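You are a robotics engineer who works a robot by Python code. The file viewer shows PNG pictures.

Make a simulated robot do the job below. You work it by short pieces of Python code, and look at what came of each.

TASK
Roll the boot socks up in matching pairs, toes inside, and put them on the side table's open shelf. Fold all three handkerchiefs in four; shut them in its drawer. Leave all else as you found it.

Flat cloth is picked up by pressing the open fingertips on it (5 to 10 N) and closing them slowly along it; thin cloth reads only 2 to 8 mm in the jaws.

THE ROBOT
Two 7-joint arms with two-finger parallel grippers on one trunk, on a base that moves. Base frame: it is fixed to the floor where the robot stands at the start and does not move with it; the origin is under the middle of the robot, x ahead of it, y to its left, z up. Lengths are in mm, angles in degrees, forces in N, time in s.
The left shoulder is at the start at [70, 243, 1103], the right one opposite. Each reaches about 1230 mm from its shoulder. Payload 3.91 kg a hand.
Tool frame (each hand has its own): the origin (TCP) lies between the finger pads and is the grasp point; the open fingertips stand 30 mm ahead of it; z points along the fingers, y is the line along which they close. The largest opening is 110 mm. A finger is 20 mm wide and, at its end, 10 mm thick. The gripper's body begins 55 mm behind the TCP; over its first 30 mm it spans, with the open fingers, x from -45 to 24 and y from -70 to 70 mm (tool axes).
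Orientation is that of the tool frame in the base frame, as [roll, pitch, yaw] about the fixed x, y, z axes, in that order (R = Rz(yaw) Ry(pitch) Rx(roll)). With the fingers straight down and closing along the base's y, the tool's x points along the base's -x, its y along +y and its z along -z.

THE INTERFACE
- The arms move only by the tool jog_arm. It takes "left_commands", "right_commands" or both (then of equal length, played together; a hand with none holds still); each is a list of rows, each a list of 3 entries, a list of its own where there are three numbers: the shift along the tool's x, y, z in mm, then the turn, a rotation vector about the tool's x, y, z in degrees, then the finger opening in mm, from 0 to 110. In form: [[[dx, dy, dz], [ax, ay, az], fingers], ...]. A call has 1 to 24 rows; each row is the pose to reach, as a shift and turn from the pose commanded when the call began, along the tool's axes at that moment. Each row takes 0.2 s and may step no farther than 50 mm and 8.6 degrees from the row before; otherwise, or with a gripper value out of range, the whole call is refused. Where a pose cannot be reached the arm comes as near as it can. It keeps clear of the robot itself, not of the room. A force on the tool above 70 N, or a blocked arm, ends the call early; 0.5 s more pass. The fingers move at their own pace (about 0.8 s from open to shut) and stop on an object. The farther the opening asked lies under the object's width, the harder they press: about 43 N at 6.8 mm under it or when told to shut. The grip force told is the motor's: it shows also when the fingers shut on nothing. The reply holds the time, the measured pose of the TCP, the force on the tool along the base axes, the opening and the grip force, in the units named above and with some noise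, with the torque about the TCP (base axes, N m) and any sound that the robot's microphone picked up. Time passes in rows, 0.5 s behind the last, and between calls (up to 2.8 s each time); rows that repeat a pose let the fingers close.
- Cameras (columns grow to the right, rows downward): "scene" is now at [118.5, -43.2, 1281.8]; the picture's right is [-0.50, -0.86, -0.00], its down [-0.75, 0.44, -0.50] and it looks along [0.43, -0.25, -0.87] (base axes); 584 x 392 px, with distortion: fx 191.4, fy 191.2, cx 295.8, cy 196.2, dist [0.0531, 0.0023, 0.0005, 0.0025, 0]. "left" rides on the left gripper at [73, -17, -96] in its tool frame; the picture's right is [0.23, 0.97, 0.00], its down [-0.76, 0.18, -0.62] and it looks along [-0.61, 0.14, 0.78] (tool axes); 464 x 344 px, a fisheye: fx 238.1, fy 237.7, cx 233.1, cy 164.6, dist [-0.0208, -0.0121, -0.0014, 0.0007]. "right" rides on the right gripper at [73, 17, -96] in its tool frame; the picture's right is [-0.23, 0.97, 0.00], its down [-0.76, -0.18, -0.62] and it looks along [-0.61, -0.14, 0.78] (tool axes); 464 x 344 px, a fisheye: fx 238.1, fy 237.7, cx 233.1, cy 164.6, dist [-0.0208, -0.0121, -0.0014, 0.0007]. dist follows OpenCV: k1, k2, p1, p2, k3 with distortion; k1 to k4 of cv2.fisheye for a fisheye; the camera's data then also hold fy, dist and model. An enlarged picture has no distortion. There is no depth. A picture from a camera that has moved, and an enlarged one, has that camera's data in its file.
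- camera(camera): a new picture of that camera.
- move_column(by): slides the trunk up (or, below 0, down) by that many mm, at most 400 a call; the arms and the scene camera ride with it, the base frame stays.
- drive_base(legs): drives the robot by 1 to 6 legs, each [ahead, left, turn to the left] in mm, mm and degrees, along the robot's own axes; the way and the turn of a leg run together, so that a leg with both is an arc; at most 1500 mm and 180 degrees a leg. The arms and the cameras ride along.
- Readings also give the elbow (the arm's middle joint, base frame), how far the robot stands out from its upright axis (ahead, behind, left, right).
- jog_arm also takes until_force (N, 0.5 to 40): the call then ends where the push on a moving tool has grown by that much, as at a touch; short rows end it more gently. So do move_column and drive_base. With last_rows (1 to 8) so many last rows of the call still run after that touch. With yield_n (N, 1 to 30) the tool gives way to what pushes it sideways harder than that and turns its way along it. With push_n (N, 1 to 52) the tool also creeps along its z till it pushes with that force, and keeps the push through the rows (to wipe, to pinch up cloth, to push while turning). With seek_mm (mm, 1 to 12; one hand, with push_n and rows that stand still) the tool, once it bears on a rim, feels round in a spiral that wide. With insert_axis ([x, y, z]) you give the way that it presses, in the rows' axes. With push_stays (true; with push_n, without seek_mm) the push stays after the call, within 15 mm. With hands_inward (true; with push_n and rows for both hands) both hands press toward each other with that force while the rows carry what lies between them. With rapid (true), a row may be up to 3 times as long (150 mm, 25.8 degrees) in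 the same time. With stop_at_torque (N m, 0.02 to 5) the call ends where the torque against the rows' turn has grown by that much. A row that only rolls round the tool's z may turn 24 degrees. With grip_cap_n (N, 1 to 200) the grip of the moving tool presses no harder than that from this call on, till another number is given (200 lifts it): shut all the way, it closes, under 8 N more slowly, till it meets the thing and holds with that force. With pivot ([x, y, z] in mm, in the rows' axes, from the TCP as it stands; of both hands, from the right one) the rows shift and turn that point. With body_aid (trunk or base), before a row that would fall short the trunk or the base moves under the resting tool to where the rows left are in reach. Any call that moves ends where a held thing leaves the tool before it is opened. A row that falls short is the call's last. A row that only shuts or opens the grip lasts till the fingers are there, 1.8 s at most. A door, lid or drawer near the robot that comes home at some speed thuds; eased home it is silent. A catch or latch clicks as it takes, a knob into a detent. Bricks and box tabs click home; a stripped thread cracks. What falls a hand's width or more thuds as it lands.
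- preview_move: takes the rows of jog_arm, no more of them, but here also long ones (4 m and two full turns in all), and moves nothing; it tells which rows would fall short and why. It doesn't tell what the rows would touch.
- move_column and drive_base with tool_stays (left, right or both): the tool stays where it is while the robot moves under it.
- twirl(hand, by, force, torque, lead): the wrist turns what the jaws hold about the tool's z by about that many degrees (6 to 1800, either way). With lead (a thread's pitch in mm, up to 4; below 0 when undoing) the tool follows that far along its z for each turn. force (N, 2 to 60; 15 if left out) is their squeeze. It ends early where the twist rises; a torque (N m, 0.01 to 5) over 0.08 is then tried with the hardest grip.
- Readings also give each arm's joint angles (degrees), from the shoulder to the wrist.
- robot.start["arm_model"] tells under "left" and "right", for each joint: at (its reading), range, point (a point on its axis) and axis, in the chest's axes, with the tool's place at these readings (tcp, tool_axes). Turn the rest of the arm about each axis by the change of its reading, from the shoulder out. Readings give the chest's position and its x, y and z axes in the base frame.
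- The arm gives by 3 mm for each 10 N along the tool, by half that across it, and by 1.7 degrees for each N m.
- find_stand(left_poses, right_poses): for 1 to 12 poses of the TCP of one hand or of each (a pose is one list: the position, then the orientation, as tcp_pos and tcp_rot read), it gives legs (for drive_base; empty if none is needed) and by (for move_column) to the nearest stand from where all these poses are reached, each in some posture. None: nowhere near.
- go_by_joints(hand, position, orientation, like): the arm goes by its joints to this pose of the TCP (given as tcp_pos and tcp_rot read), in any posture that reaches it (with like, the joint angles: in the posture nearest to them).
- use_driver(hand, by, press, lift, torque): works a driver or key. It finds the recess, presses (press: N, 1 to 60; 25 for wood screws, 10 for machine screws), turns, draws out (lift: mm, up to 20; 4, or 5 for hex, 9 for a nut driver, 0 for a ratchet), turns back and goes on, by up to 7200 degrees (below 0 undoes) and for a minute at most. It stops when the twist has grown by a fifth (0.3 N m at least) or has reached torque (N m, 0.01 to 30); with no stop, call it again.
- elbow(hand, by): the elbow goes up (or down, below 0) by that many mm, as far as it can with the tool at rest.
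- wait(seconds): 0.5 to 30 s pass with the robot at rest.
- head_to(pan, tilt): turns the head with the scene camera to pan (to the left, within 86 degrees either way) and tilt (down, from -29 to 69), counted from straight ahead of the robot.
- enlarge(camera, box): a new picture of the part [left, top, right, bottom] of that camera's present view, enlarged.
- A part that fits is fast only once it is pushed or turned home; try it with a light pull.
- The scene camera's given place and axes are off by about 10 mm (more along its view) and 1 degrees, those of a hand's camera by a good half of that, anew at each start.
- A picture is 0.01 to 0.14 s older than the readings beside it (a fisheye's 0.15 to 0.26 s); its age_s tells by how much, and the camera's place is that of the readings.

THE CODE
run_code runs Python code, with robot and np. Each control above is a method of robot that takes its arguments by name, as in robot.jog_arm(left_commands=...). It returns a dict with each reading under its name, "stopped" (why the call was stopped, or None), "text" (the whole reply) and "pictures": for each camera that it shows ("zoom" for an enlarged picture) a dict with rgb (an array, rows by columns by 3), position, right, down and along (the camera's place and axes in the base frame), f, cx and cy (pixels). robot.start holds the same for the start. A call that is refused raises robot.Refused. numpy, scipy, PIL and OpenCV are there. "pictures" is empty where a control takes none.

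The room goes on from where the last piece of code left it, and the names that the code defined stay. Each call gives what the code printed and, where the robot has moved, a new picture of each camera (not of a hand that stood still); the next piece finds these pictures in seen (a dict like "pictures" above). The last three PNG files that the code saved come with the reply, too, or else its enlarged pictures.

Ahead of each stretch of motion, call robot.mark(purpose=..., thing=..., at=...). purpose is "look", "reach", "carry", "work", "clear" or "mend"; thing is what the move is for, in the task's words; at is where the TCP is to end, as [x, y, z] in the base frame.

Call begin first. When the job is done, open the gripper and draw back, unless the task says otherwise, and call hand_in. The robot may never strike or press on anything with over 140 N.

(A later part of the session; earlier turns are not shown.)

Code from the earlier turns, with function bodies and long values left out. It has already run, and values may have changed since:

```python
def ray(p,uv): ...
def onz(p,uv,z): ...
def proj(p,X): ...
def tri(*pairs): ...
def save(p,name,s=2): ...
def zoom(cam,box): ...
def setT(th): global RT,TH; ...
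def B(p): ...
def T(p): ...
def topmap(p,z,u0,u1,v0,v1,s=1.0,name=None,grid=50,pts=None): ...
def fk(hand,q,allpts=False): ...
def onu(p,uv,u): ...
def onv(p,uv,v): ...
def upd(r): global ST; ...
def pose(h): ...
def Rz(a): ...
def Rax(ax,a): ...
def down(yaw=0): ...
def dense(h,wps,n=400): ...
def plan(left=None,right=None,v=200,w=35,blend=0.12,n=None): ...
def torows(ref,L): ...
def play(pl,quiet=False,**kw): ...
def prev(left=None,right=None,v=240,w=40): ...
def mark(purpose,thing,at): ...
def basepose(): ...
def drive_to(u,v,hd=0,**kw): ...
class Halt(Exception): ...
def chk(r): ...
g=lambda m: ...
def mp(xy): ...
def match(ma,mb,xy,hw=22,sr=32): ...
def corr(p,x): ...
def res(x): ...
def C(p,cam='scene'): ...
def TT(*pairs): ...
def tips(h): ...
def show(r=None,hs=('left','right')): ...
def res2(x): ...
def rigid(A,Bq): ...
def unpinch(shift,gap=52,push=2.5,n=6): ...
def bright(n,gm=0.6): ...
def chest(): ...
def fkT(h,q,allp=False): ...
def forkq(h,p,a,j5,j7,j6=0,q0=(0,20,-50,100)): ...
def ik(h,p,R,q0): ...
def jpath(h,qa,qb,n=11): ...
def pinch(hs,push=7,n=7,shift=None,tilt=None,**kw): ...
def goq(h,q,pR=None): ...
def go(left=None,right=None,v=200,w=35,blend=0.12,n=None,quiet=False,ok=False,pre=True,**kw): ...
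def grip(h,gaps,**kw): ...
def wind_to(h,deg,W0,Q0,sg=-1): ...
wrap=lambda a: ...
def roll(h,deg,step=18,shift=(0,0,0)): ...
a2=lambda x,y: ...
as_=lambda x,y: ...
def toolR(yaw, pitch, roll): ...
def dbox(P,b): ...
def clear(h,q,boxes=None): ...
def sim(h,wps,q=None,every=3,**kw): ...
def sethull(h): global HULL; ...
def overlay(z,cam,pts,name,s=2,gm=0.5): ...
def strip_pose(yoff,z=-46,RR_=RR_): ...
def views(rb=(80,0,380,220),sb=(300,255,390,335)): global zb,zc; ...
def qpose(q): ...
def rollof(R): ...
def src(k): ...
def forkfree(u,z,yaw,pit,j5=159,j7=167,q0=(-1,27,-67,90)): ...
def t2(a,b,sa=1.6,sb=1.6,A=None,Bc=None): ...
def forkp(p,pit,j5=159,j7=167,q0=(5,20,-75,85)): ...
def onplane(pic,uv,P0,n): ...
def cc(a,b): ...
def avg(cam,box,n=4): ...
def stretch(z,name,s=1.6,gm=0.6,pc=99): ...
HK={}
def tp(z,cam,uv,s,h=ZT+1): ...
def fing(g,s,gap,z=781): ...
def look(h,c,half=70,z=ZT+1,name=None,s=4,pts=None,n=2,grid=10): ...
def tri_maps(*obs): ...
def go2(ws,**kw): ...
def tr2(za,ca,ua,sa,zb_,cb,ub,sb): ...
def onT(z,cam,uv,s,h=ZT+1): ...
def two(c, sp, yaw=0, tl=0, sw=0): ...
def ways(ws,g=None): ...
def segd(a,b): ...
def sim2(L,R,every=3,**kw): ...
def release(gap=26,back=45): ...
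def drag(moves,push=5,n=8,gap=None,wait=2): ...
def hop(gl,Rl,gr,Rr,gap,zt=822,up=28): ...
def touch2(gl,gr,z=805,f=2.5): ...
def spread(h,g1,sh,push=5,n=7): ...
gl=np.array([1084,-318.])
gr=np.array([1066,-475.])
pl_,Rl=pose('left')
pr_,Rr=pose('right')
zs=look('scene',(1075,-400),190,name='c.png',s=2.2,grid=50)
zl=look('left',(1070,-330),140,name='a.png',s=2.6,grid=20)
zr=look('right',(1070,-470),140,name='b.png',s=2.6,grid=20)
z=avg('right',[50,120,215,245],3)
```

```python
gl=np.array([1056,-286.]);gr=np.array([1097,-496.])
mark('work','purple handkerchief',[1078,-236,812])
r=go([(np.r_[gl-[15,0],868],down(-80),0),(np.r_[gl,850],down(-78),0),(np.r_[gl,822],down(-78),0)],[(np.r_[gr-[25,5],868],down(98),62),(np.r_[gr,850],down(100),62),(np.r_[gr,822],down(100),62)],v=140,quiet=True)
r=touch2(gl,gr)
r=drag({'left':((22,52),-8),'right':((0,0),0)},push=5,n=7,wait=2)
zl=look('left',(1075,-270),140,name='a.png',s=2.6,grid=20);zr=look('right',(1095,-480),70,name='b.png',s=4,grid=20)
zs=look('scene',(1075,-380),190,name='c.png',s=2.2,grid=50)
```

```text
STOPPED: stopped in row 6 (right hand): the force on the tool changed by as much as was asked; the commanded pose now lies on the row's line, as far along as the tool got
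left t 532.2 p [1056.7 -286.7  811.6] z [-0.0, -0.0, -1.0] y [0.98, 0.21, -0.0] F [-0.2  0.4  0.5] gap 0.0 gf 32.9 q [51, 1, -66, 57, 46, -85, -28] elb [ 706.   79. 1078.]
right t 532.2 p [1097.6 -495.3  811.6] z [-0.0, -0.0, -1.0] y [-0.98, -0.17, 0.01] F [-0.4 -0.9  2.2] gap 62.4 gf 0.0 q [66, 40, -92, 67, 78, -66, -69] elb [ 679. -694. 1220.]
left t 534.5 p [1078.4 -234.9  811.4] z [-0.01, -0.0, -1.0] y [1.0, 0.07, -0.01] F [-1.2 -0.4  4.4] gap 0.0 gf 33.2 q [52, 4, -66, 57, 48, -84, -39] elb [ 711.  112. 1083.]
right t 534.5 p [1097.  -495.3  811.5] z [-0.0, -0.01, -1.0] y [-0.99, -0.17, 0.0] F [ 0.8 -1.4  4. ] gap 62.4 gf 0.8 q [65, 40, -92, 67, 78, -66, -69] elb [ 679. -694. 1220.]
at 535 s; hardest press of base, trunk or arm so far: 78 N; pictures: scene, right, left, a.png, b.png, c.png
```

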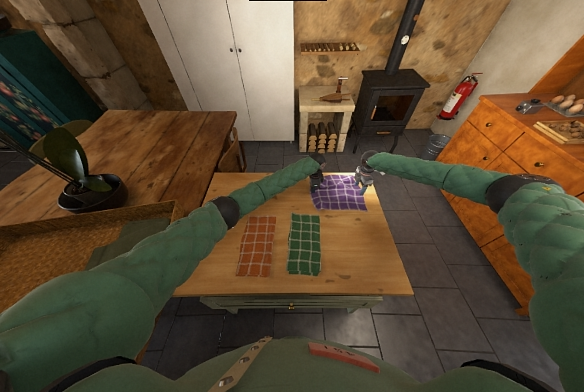

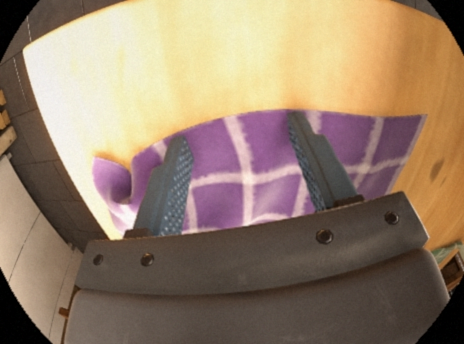

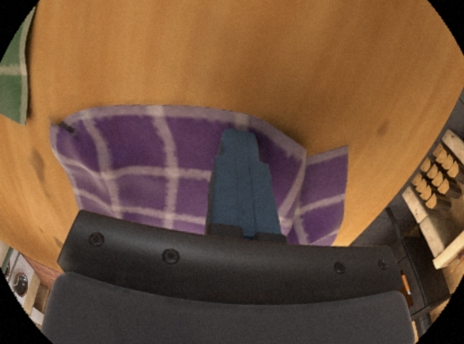

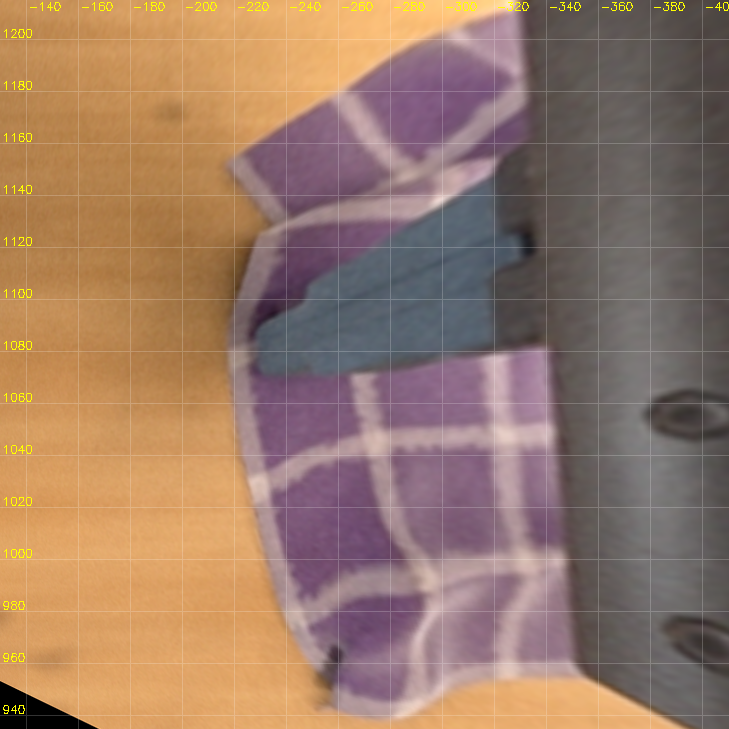

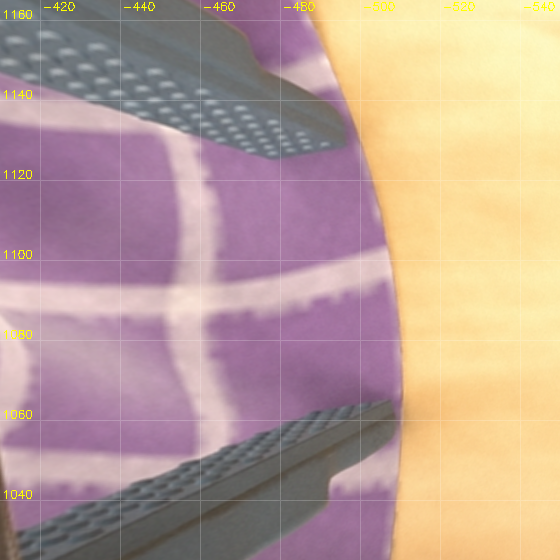

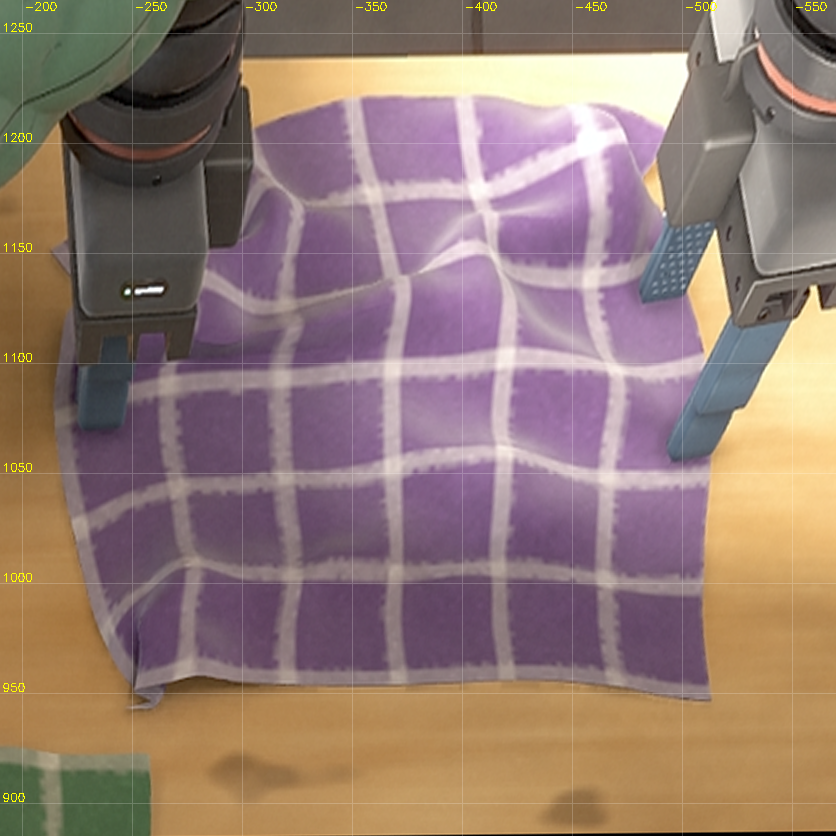

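```python
pl_,Rl=pose('left');gl=np.array([1079.5,-231.]);Rn=down(-90)
mark('reach','purple handkerchief',np.r_[gl,811])
Ll=[(pl_+[0,0,14],Rl,0),(pl_+[0,1,30],Rl,10),(np.r_[gl,845],Rn,40),(np.r_[gl,845],Rn,60),(np.r_[gl,840],Rn,60),(np.r_[gl,828],Rn,60),(np.r_[gl,818],Rn,60)]
chk(play({'left':Ll},quiet=True))
r=go([(np.r_[gl,806],)],v=20,until_force=3,ok=True)
zl=look('left',(1080,-255),70,name='a.png',s=4,grid=20)
```

```text
STOPPED: stopped in row 4 (left hand): the force on the tool changed by as much as was asked; the commanded pose now lies on the row's line, as far along as the tool got
left t 537.9 p [1079.  -230.5  812.3] z [0.01, 0.0, -1.0] y [1.0, 0.0, 0.01] F [-0.2  0.3  0.7] gap 60.3 gf 0.0 q [52, 5, -66, 58, 48, -84, -42] elb [ 711.  117. 1083.]
at 538 s; hardest press of base, trunk or arm so far: 78 N; pictures: scene, left, a.png
```

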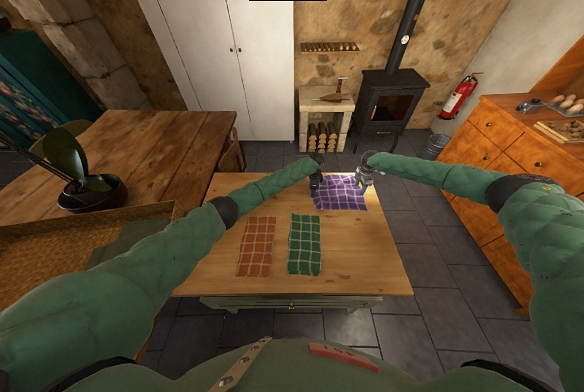

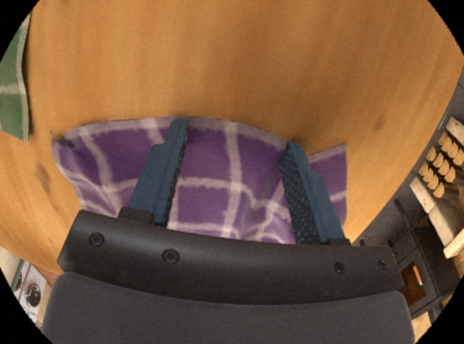

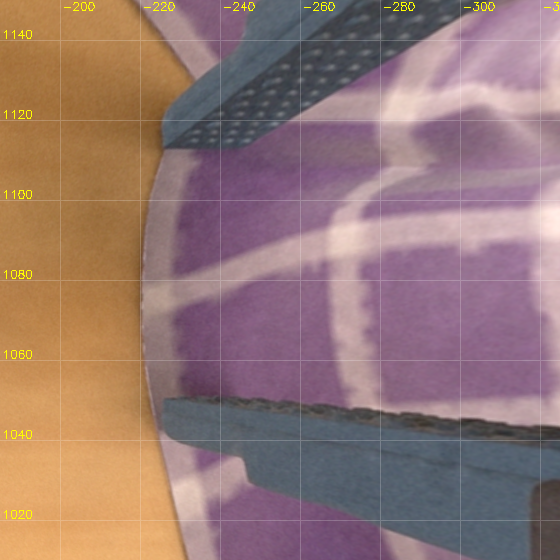

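```python
r=pinch(('left','right'),push=7,n=10)
zl=look('left',(1080,-260),150,name='a.png',s=2.4,grid=20);zr=look('right',(1095,-470),150,name='b.png',s=2.4,grid=20)
pl_,_=pose('left');pr_,_=pose('right');c0=(pl_+pr_)/2;d=pl_-pr_;sp0=np.linalg.norm(d);y0=np.degrees(np.arctan2(-d[0],d[1]));print(c0,sp0,y0)
lift=[(c0+[-5,0,50],sp0+1,y0),(c0+[-40,0,150],sp0+3,y0)]
for nm,yaw,sg,v1 in(('cw,-v',-90,-1,-440),('ccw,-v',90,-1,-440)):
    tl=sg*np.sign(yaw)
    ws=lift+[((880,-300,965),268,yaw*0.4),((762,v1-sg*182,965),268,yaw),((762,v1-sg*136,912),268,yaw,12*tl),((762,v1-sg*66,860),268,yaw,23*tl),((762,v1,817),268,yaw,27*tl)]
    print(nm);sim2(*ways(ws),every=9);prev(*ways(ws))
```

```text
left t 543.6 p [1079.8 -230.9  811.9] z [0.0, -0.0, -1.0] y [1.0, 0.0, 0.0] F [-1.6  0.7  6.3] gap 2.2 gf 43.2 q [52, 4, -66, 58, 48, -84, -43] elb [ 711.  114. 1083.]
right t 543.6 p [1097.3 -495.1  815.1] z [0.01, 0.0, -1.0] y [-0.99, -0.17, -0.01] F [0.6 0.4 8.3] gap 2.1 gf 42.6 q [65, 40, -92, 68, 78, -66, -69] elb [ 677. -695. 1220.]
[1088.6 -363.   813.5] 264.82907695341913 3.788208860725575
cw,-v
0 [1079, -231, 821] [52, 4, -66, 58, 48, -85, -42] (96, 'hand', 'top') e0 | [1096, -495, 824] [65, 40, -92, 68, 78, -66, -68] (99, 'hand', 'top') e0 arms 161
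9 [982, -203, 965] [54, 16, -67, 88, 55, -98, -53] (205, 'upper', 'basket') e0 | [876, -434, 965] [68, 58, -90, 112, 71, -76, -9] (240, 'hand', 'top') e0 arms 151
18 [904, -251, 964] [59, 16, -78, 95, 60, -95, -99] (230, 'upper', 'basket') e0 | [649, -278, 964] [54, 51, -88, 137, 55, -88, 80] (238, 'hand', 'top') e0 arms 145
26 [896, -440, 817] [58, -17, -94, 50, 53, -101, -108] (54, 'hand', 'top') e0 | [628, -440, 817] [41, 73, -91, 123, 67, -37, 49] (54, 'hand', 'top') e0 arms 145
every row is in reach
ccw,-v
0 [1079, -231, 822] [52, 4, -66, 58, 48, -85, -42] (96, 'hand', 'top') e0 | [1096, -495, 824] [65, 40, -92, 68, 78, -66, -68] (99, 'hand', 'top') e0 arms 161
9 [846, -199, 965] [40, 17, -59, 106, 45, -110, 7] (122, 'upper', 'basket') e0 | [977, -425, 965] [72, 51, -93, 99, 76, -75, -70] (240, 'hand', 'top') e0 arms 157
18 [636, -264, 954] [36, 14, -75, 121, 42, -115, 87] (123, 'upper', 'basket') e0 | [899, -274, 954] [74, 43, -98, 108, 73, -74, -109] (226, 'hand', 'top') e0 arms 139
25 [628, -440, 817] [46, -11, -97, 82, 50, -114, 97] (54, 'hand', 'top') e0 | [896, -440, 817] [58, 57, -93, 96, 94, -46, -151] (54, 'hand', 'top') e0 arms 96
every row is in reach
at 544 s; hardest press of base, trunk or arm so far: 78 N; pictures: scene, right, left, a.png, b.png
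```

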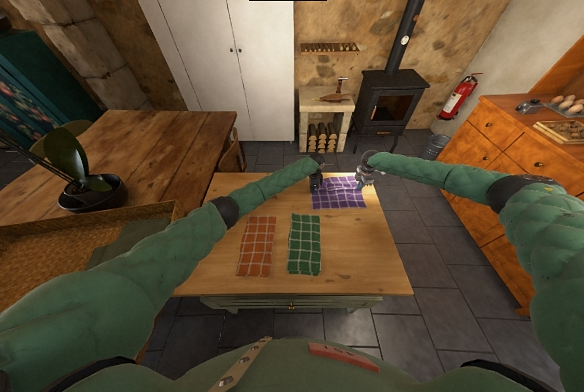

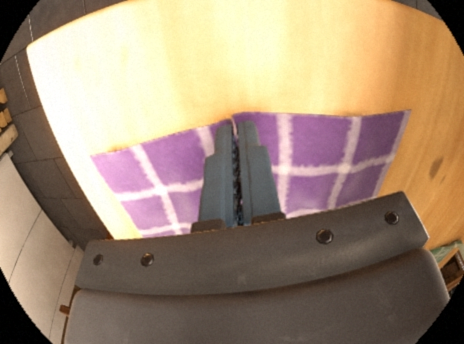

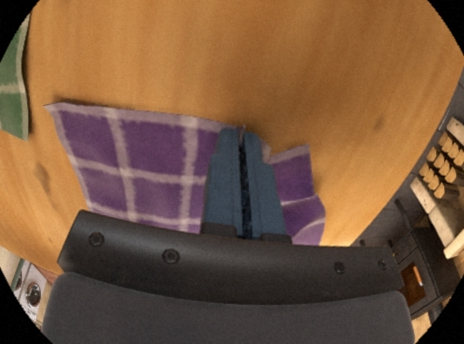

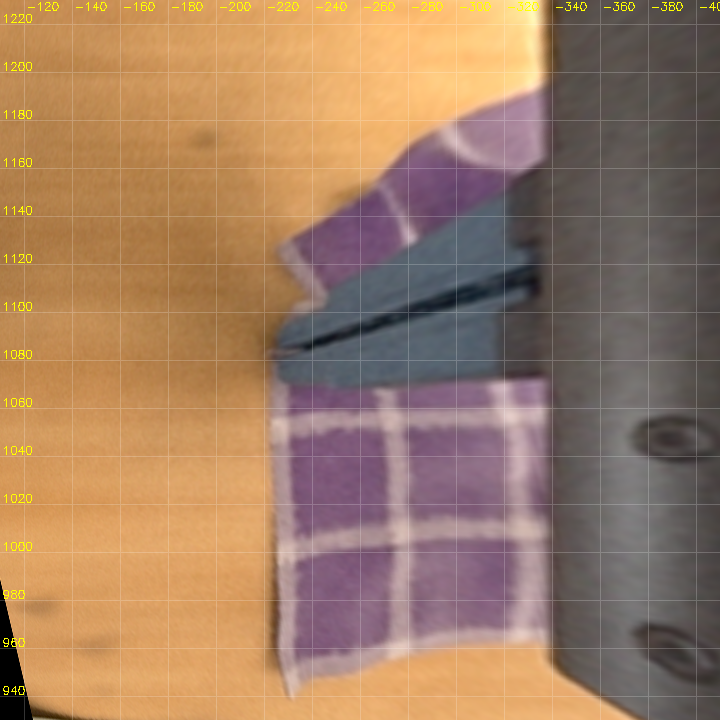

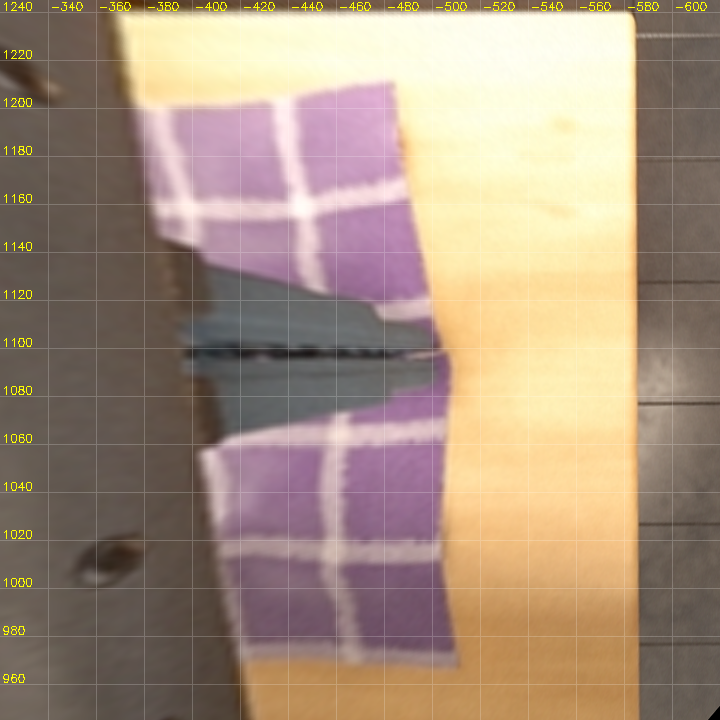

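```python
v1=-322;sg=1;yaw=-90;tl=-1
wsA=lift+[((885,-440,968),268,-36),((762,v1-182,965),268,yaw)]
wsB=[((762,v1-174,945),269,yaw,3*tl),((762,v1-136,912),270,yaw,12*tl),((762,v1-66,860),270,yaw,23*tl),((762,v1-12,824),270,yaw,27*tl),((762,v1,817),270,yaw,27*tl)]
sim2(*ways(wsA+wsB),every=6);prev(*ways(wsA+wsB))
mark('work','purple handkerchief',[896,v1-182,965])
r=go2(wsA,v=170,w=38)
zl=avg('left',[170,20,310,160],2);stretch(zl,'a.png',1.3);zr=avg('right',[170,20,310,160],2);stretch(zr,'b.png',1.3)
zs=avg('scene',[335,175,420,285],2);stretch(zs,'c.png',1.7,0.7)
```

```text
0 [1079, -231, 821] [52, 4, -66, 58, 48, -85, -42] (96, 'hand', 'top') e0 | [1096, -495, 824] [65, 40, -92, 68, 78, -66, -68] (98, 'hand', 'top') e0 arms 161
6 [1018, -258, 965] [55, 8, -65, 78, 52, -98, -39] (240, 'hand', 'top') e0 | [987, -511, 965] [71, 56, -90, 96, 77, -75, -41] (240, 'hand', 'top') e0 arms 151
12 [953, -358, 968] [58, 3, -73, 79, 55, -97, -65] (243, 'hand', 'top') e0 | [779, -542, 968] [64, 74, -91, 121, 70, -72, 6] (243, 'hand', 'top') e0 arms 149
18 [903, -485, 963] [61, -8, -81, 71, 58, -92, -98] (237, 'hand', 'top') e0 | [647, -508, 963] [58, 80, -93, 136, 60, -71, 57] (237, 'hand', 'top') e0 arms 147
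24 [897, -353, 837] [48, 12, -77, 84, 58, -65, -114] (77, 'hand', 'top') e0 | [627, -353, 837] [50, 47, -100, 127, 42, -102, 88] (77, 'hand', 'top') e0 arms 141
26 [897, -322, 817] [46, 15, -76, 85, 59, -63, -117] (54, 'hand', 'top') e0 | [627, -322, 817] [49, 43, -101, 124, 42, -105, 90] (54, 'hand', 'top') e0 arms 137
every row is in reach
left t 548.5 p [ 895.5 -503.6  961.1] z [-0.0, 0.0, -1.0] y [-0.0, -1.0, -0.0] F [-1.3  0.5 -0.4] gap 2.2 gf 42.7 q [62, -10, -81, 70, 59, -92, -103] elb [ 741.  -18. 1158.]
right t 548.5 p [ 629.  -504.   965.2] z [-0.01, -0.01, -1.0] y [-0.0, 1.0, -0.01] F [ 1.3 -0.9  0.8] gap 2.1 gf 43.4 q [57, 80, -92, 139, 58, -73, 64] elb [ 388. -905. 1331.]
at 549 s; hardest press of base, trunk or arm so far: 78 N; pictures: scene, right, left, a.png, b.png, c.png
```

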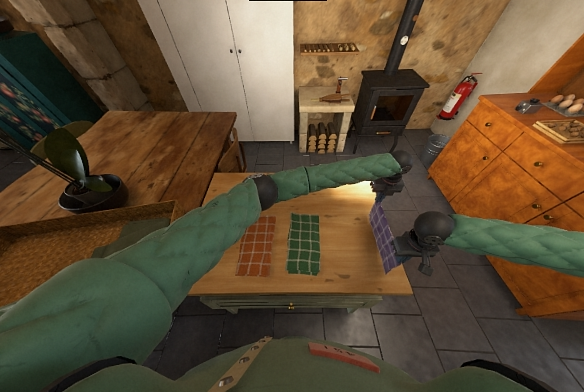

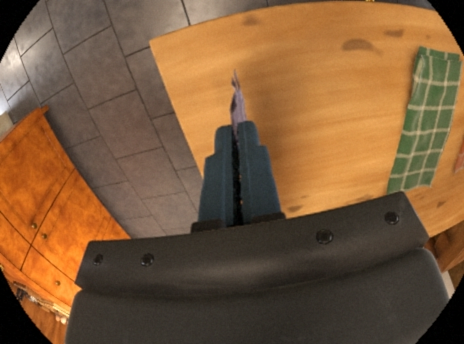

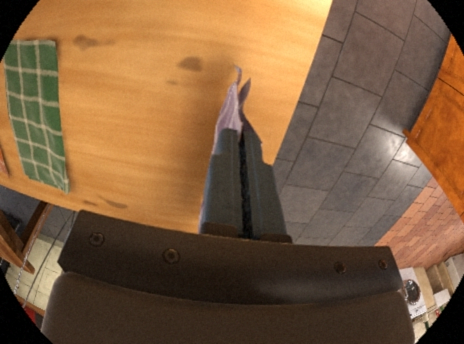

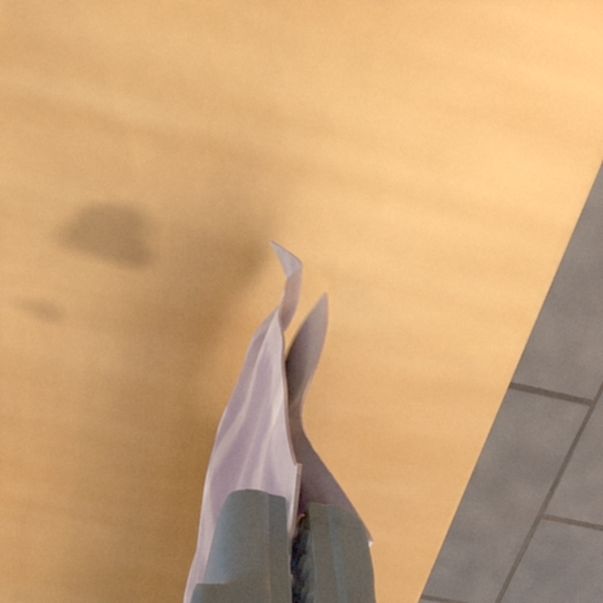

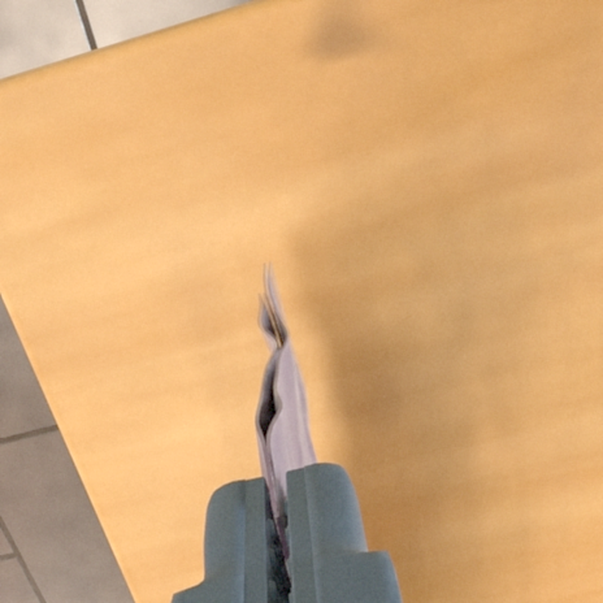

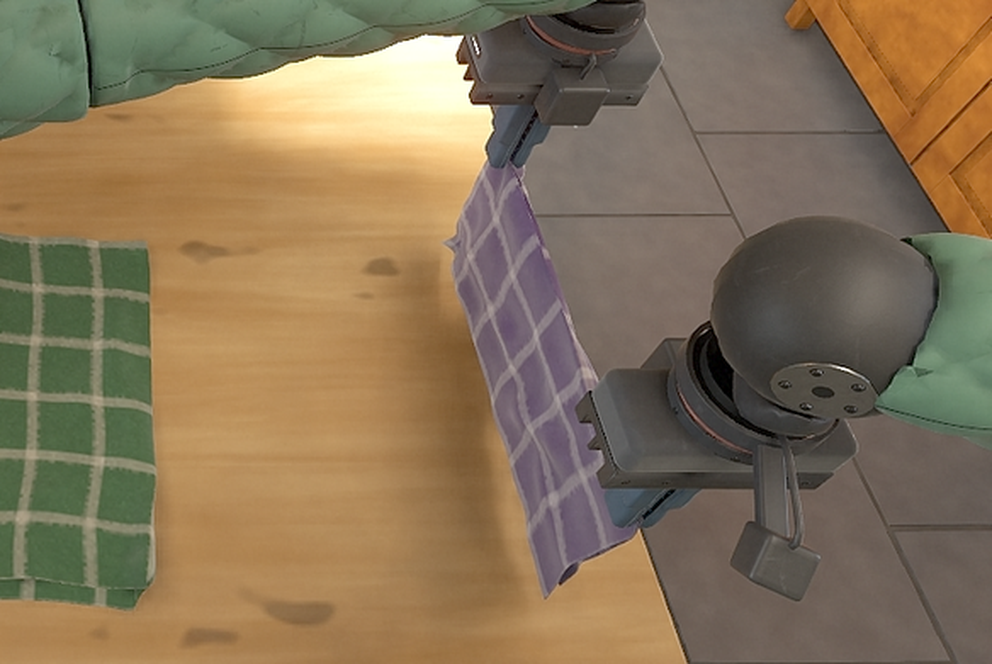

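```python
mark('work','purple handkerchief',[896,v1,817])
wsB=[(w[0],268)+tuple(w[2:]) for w in wsB]
r=go2(wsB,v=120)
zl=look('left',(860,-400),110,name='a.png',s=3,grid=20);zr=look('right',(660,-400),110,name='b.png',s=3,grid=20)
```

```text
left t 552.1 p [ 895.2 -322.5  816.6] z [0.0, -0.45, -0.89] y [-0.0, -0.89, 0.45] F [-2.5  0.1 -0.8] gap 2.2 gf 43.4 q [46, 15, -76, 86, 59, -63, -117] elb [ 661.  210. 1039.]
right t 552.1 p [ 627.2 -322.3  817.6] z [-0.0, -0.45, -0.89] y [-0.0, 0.89, -0.45] F [ 2.3 -0.8  0.6] gap 2.1 gf 43.0 q [49, 43, -101, 124, 42, -105, 90] elb [ 594. -717. 1123.]
at 552 s; hardest press of base, trunk or arm so far: 78 N; pictures: scene, right, left, a.png, b.png
```

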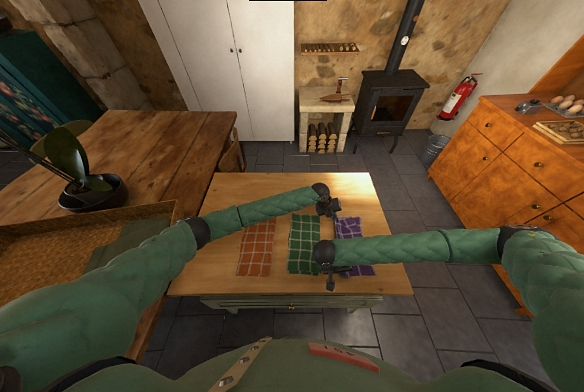

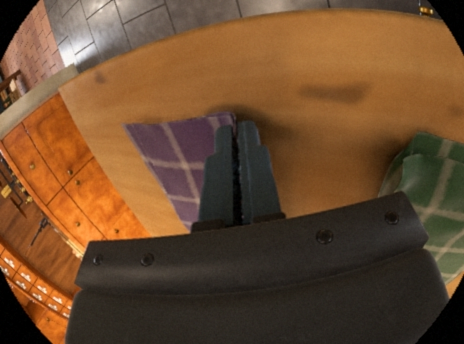

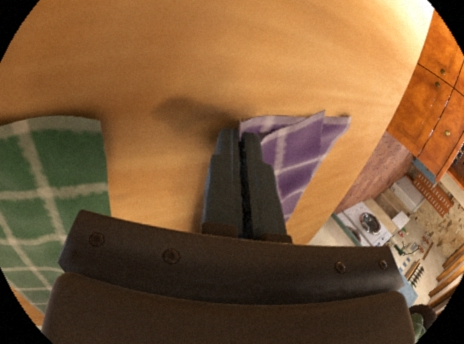

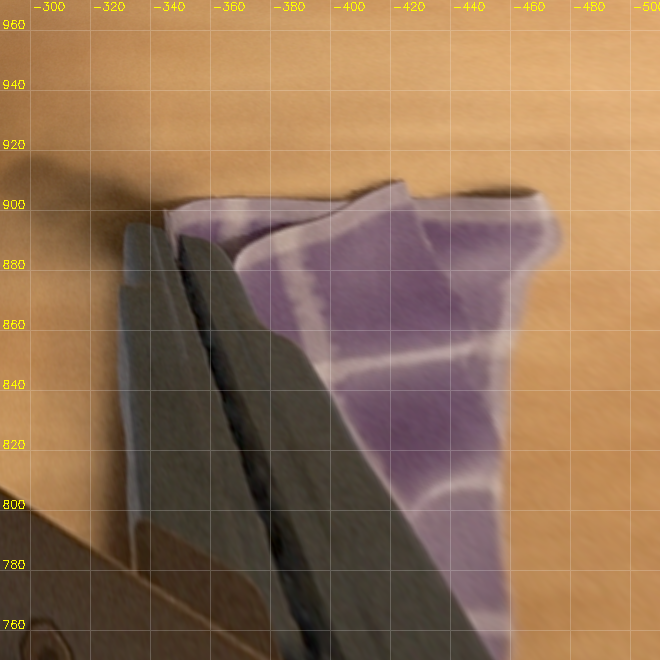

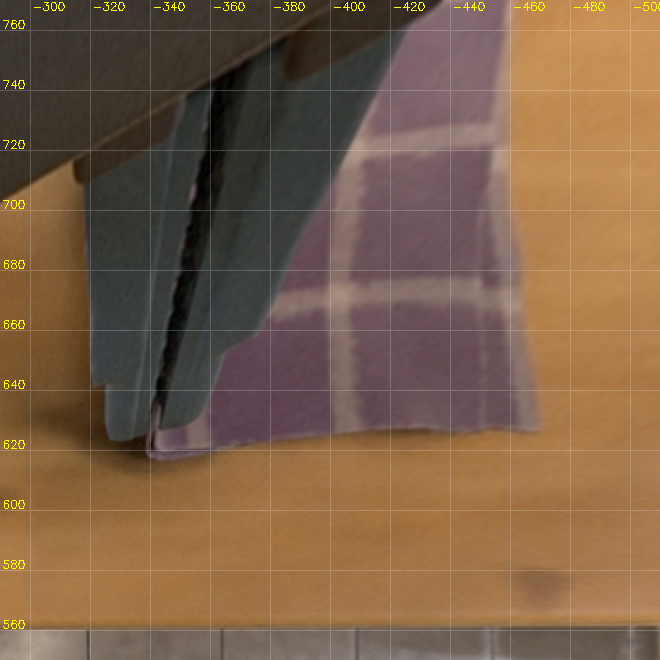

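```python
mark('clear','purple handkerchief',[896,-300,860])
r=release()
zl=look('left',(865,-395),90,name='a.png',s=4,grid=20)
zs=look('scene',(770,-390),170,name='c.png',s=2.4,grid=50)
```

```text
left t 554.4 p [ 896.1 -306.6  859.5] z [-0.0, -0.45, -0.89] y [0.0, -0.89, 0.45] F [ 0.   0.  -0.6] gap 26.2 gf 0.1 q [47, 17, -74, 91, 60, -66, -115] elb [ 668.  231. 1054.]
right t 554.4 p [ 627.1 -305.6  859.7] z [-0.0, -0.45, -0.89] y [-0.0, 0.89, -0.45] F [ 0.1 -1.   0.8] gap 26.0 gf 0.1 q [54, 41, -103, 127, 47, -107, 94] elb [ 624. -706. 1146.]
at 554 s; hardest press of base, trunk or arm so far: 78 N; pictures: scene, right, left, a.png, c.png
```

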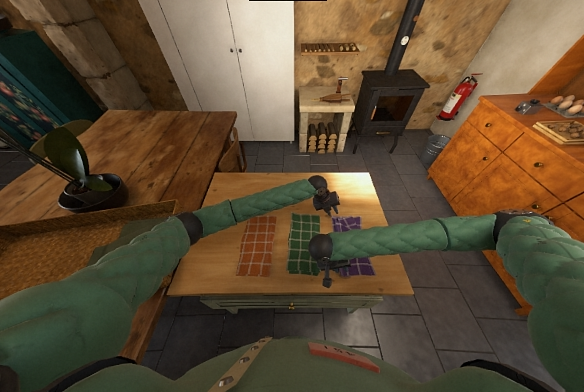

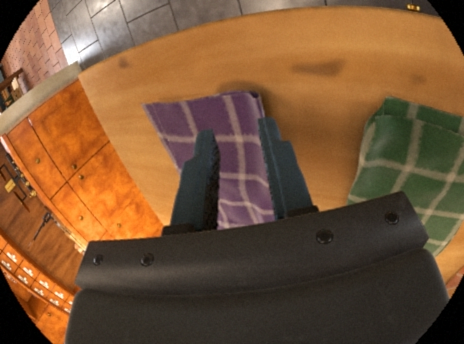

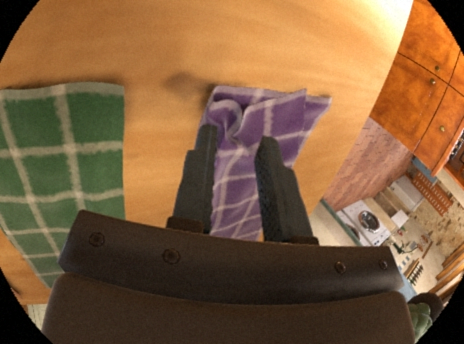

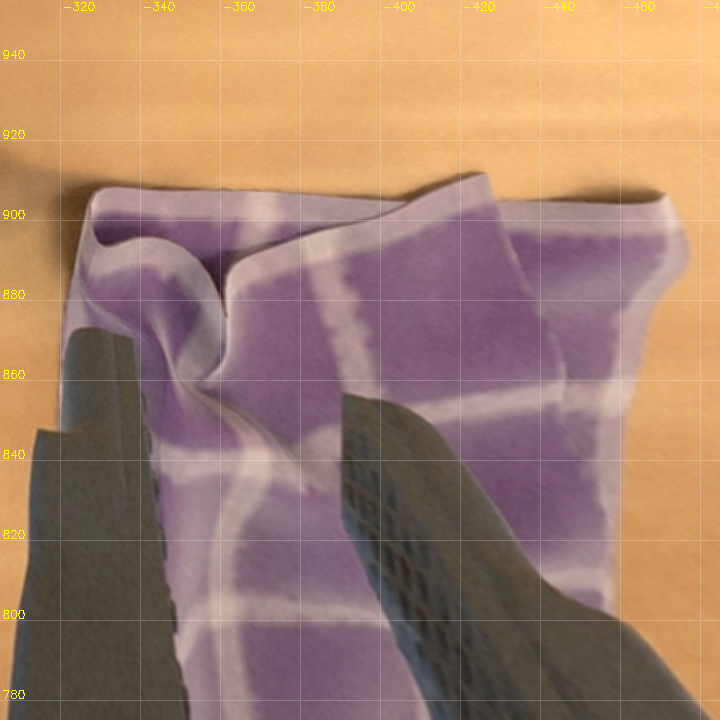

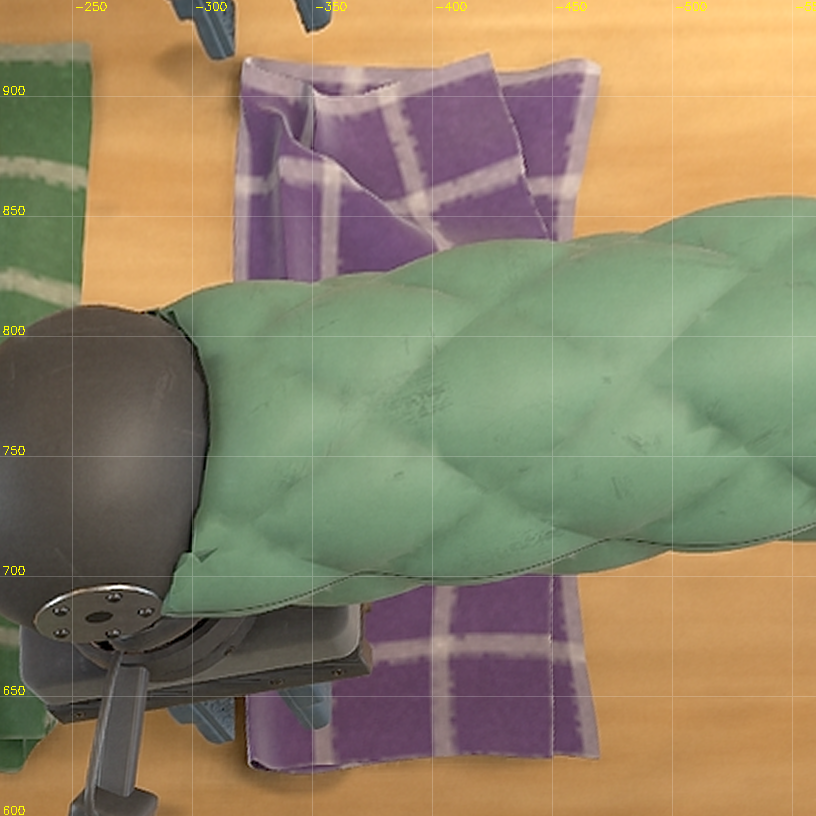

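```python
gl=np.array([886,-410.])
mark('mend','purple handkerchief',np.r_[gl+[0,-38],812])
pr_,Rr=pose('right')
r=go([(np.r_[gl+[0,30],862],Rax([1,0,0],-8)@down(-180),0),(np.r_[gl,845],down(-180),0),(np.r_[gl,824],down(-180),0)],[(pr_+[5,-60,35],Rax([1,0,0],-15)@down(10),40),(np.array([645,-440,905.]),down(30),55),(np.array([655,-480,905.]),down(45),62)],v=150,quiet=True)
r=go([(np.r_[gl,807],)],v=20,until_force=2,ok=True)
r=drag({'left':((0,-38),0)},push=2.5,n=6,wait=1)
zl=look('left',(865,-410),90,name='a.png',s=4,grid=20)
zs=look('scene',(770,-390),170,name='c.png',s=2.4,grid=50)
```

```text
STOPPED: stopped in row 6 (left hand): the force on the tool changed by as much as was asked; the commanded pose now lies on the row's line, as far along as the tool got
left t 558.8 p [ 886.5 -410.1  812.4] z [0.0, -0.0, -1.0] y [-0.0, -1.0, 0.0] F [-0.3  0.4  0.9] gap 0.0 gf 29.6 q [53, -1, -85, 73, 53, -83, -106] elb [ 710.   61. 1084.]
left t 560.6 p [ 886.  -448.5  812.2] z [0.0, -0.0, -1.0] y [-0.0, -1.0, 0.0] F [-0.3  1.3  2.4] gap 0.0 gf 29.3 q [54, -5, -85, 68, 53, -83, -107] elb [ 707.   22. 1088.]
at 561 s; hardest press of base, trunk or arm so far: 78 N; pictures: scene, right, left, a.png, c.png
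```

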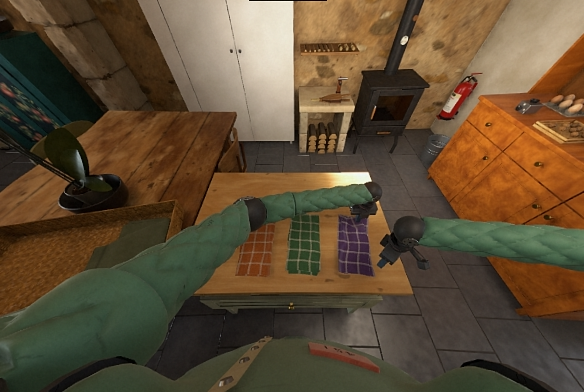

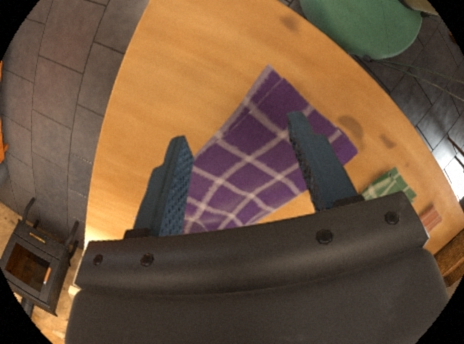

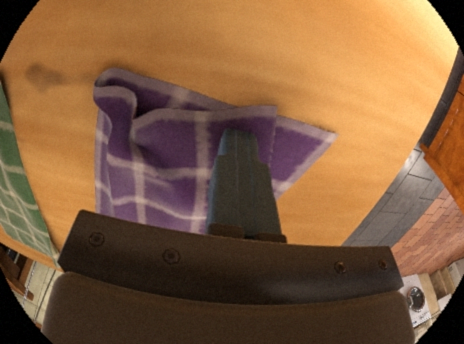

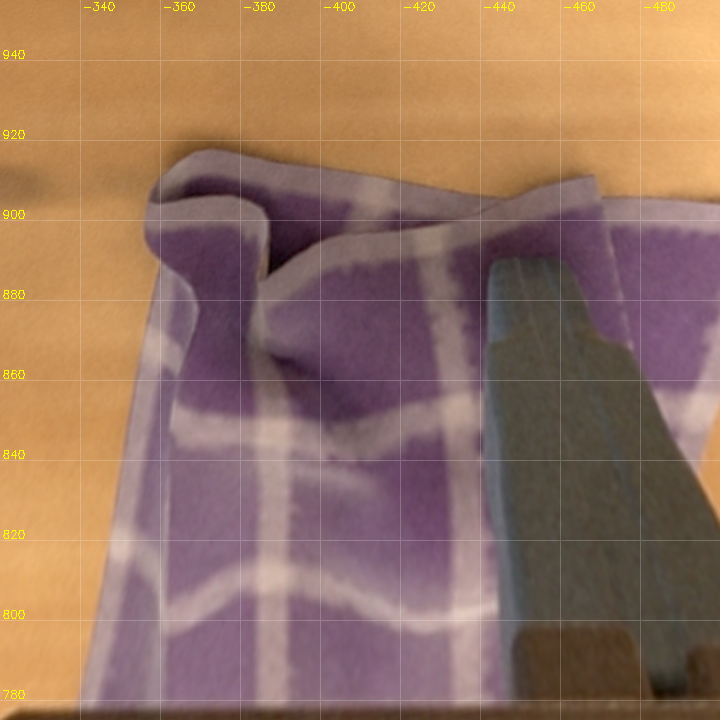

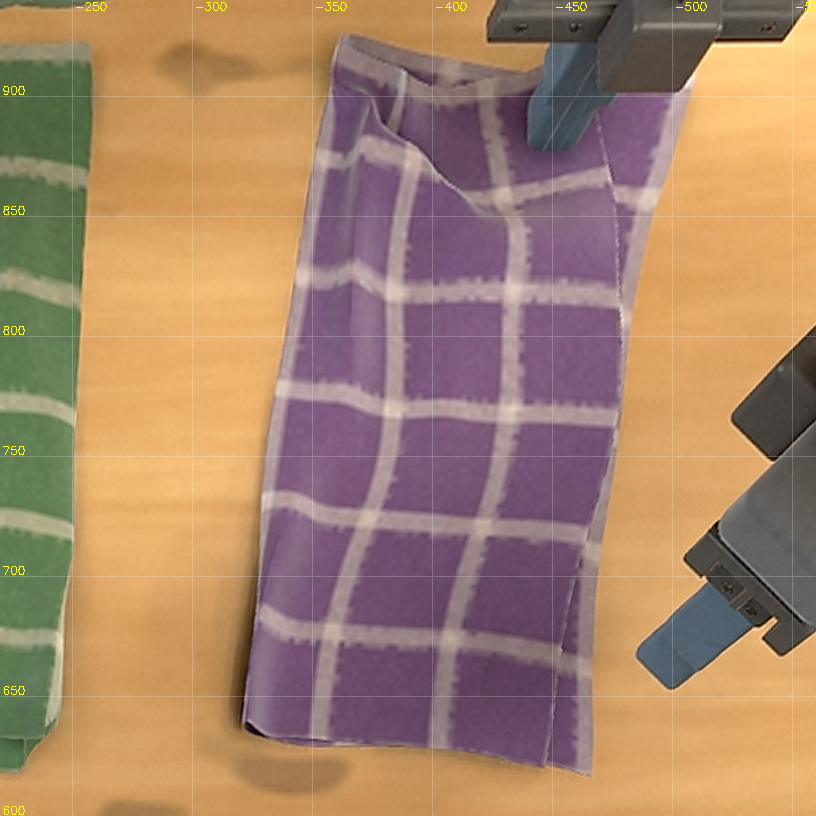

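```python
pl_,Rl=pose('left');gl=np.array([903,-428.])
mark('mend','purple handkerchief',np.r_[gl,812])
Ll=[(pl_+[0,0,14],Rl,0),(pl_+[2,2,28],Rl,15),(np.r_[gl-[5,6],842],Rl,45),(np.r_[gl,840],Rl,45),(np.r_[gl,830],Rl,45),(np.r_[gl,819],Rl,45)]
chk(play({'left':Ll},quiet=True))
r=go([(np.r_[gl,806],)],v=20,until_force=3,ok=True)
r=spread('left',80,17.5,push=6)
zl=look('left',(870,-430),95,name='a.png',s=4,grid=20)
zs=look('scene',(770,-410),170,name='c.png',s=2.4,grid=50)
```

```text
STOPPED: stopped in row 5 (left hand): the force on the tool changed by as much as was asked; the commanded pose now lies on the row's line, as far along as the tool got
left t 563.6 p [ 903.1 -428.4  812.5] z [0.0, -0.0, -1.0] y [-0.0, -1.0, 0.0] F [-0.4  0.5  1.1] gap 44.5 gf 0.1 q [54, -4, -84, 68, 53, -83, -108] elb [ 711.   36. 1090.]
left t 565.6 p [ 903.6 -445.   811.9] z [0.0, 0.0, -1.0] y [-0.0, -1.0, -0.0] F [0.  2.4 5.4] gap 80.1 gf 0.3 q [54, -6, -84, 65, 53, -83, -109] elb [ 709.   16. 1092.]
at 566 s; hardest press of base, trunk or arm so far: 78 N; pictures: scene, left, a.png, c.png
```

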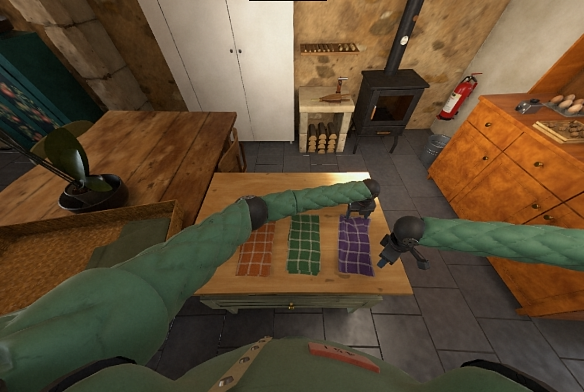

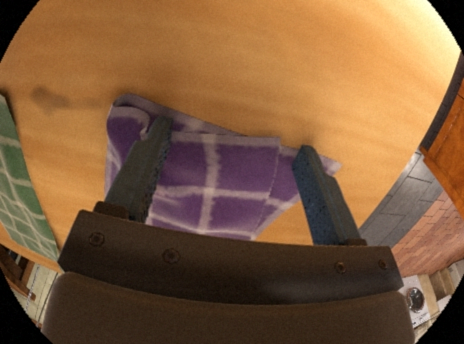

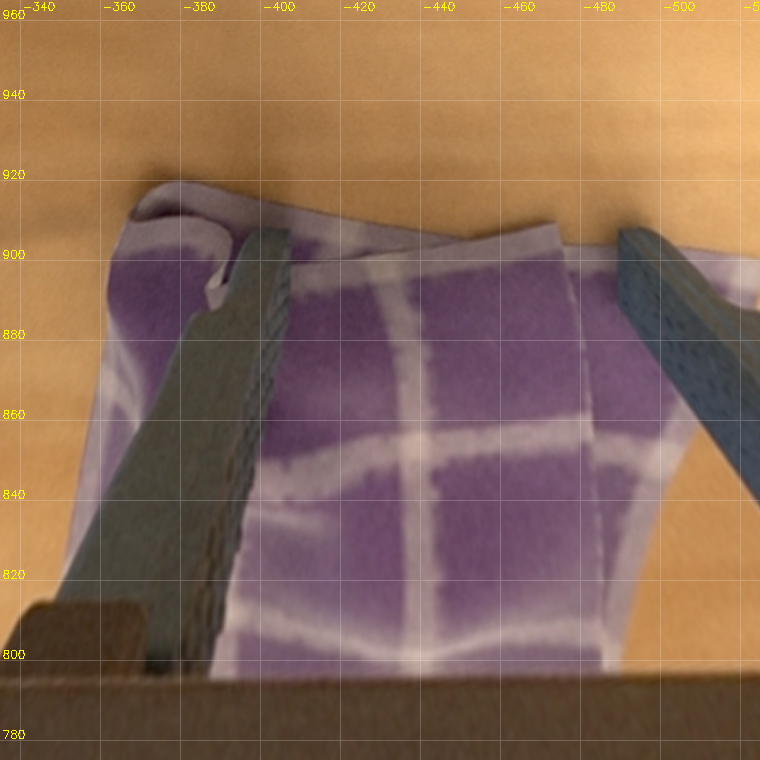

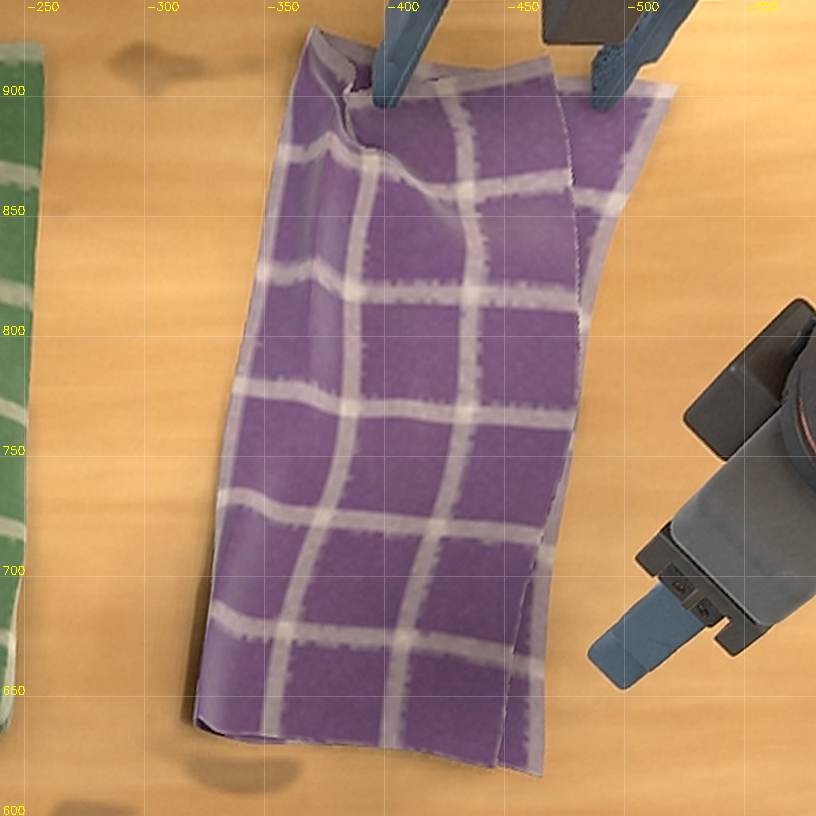

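```python
pl_,Rl=pose('left')
r=go([(pl_+[0,0,18],Rl,80),(pl_+[-4,8,40],Rl,70)],v=110,quiet=True)
zl=look('left',(885,-430),80,name='a.png',s=5,grid=10)
zs=look('scene',(885,-430),80,name='c.png',s=5,grid=10)
```

```text
at 567 s; hardest press of base, trunk or arm so far: 78 N; pictures: scene, left, a.png, c.png
```

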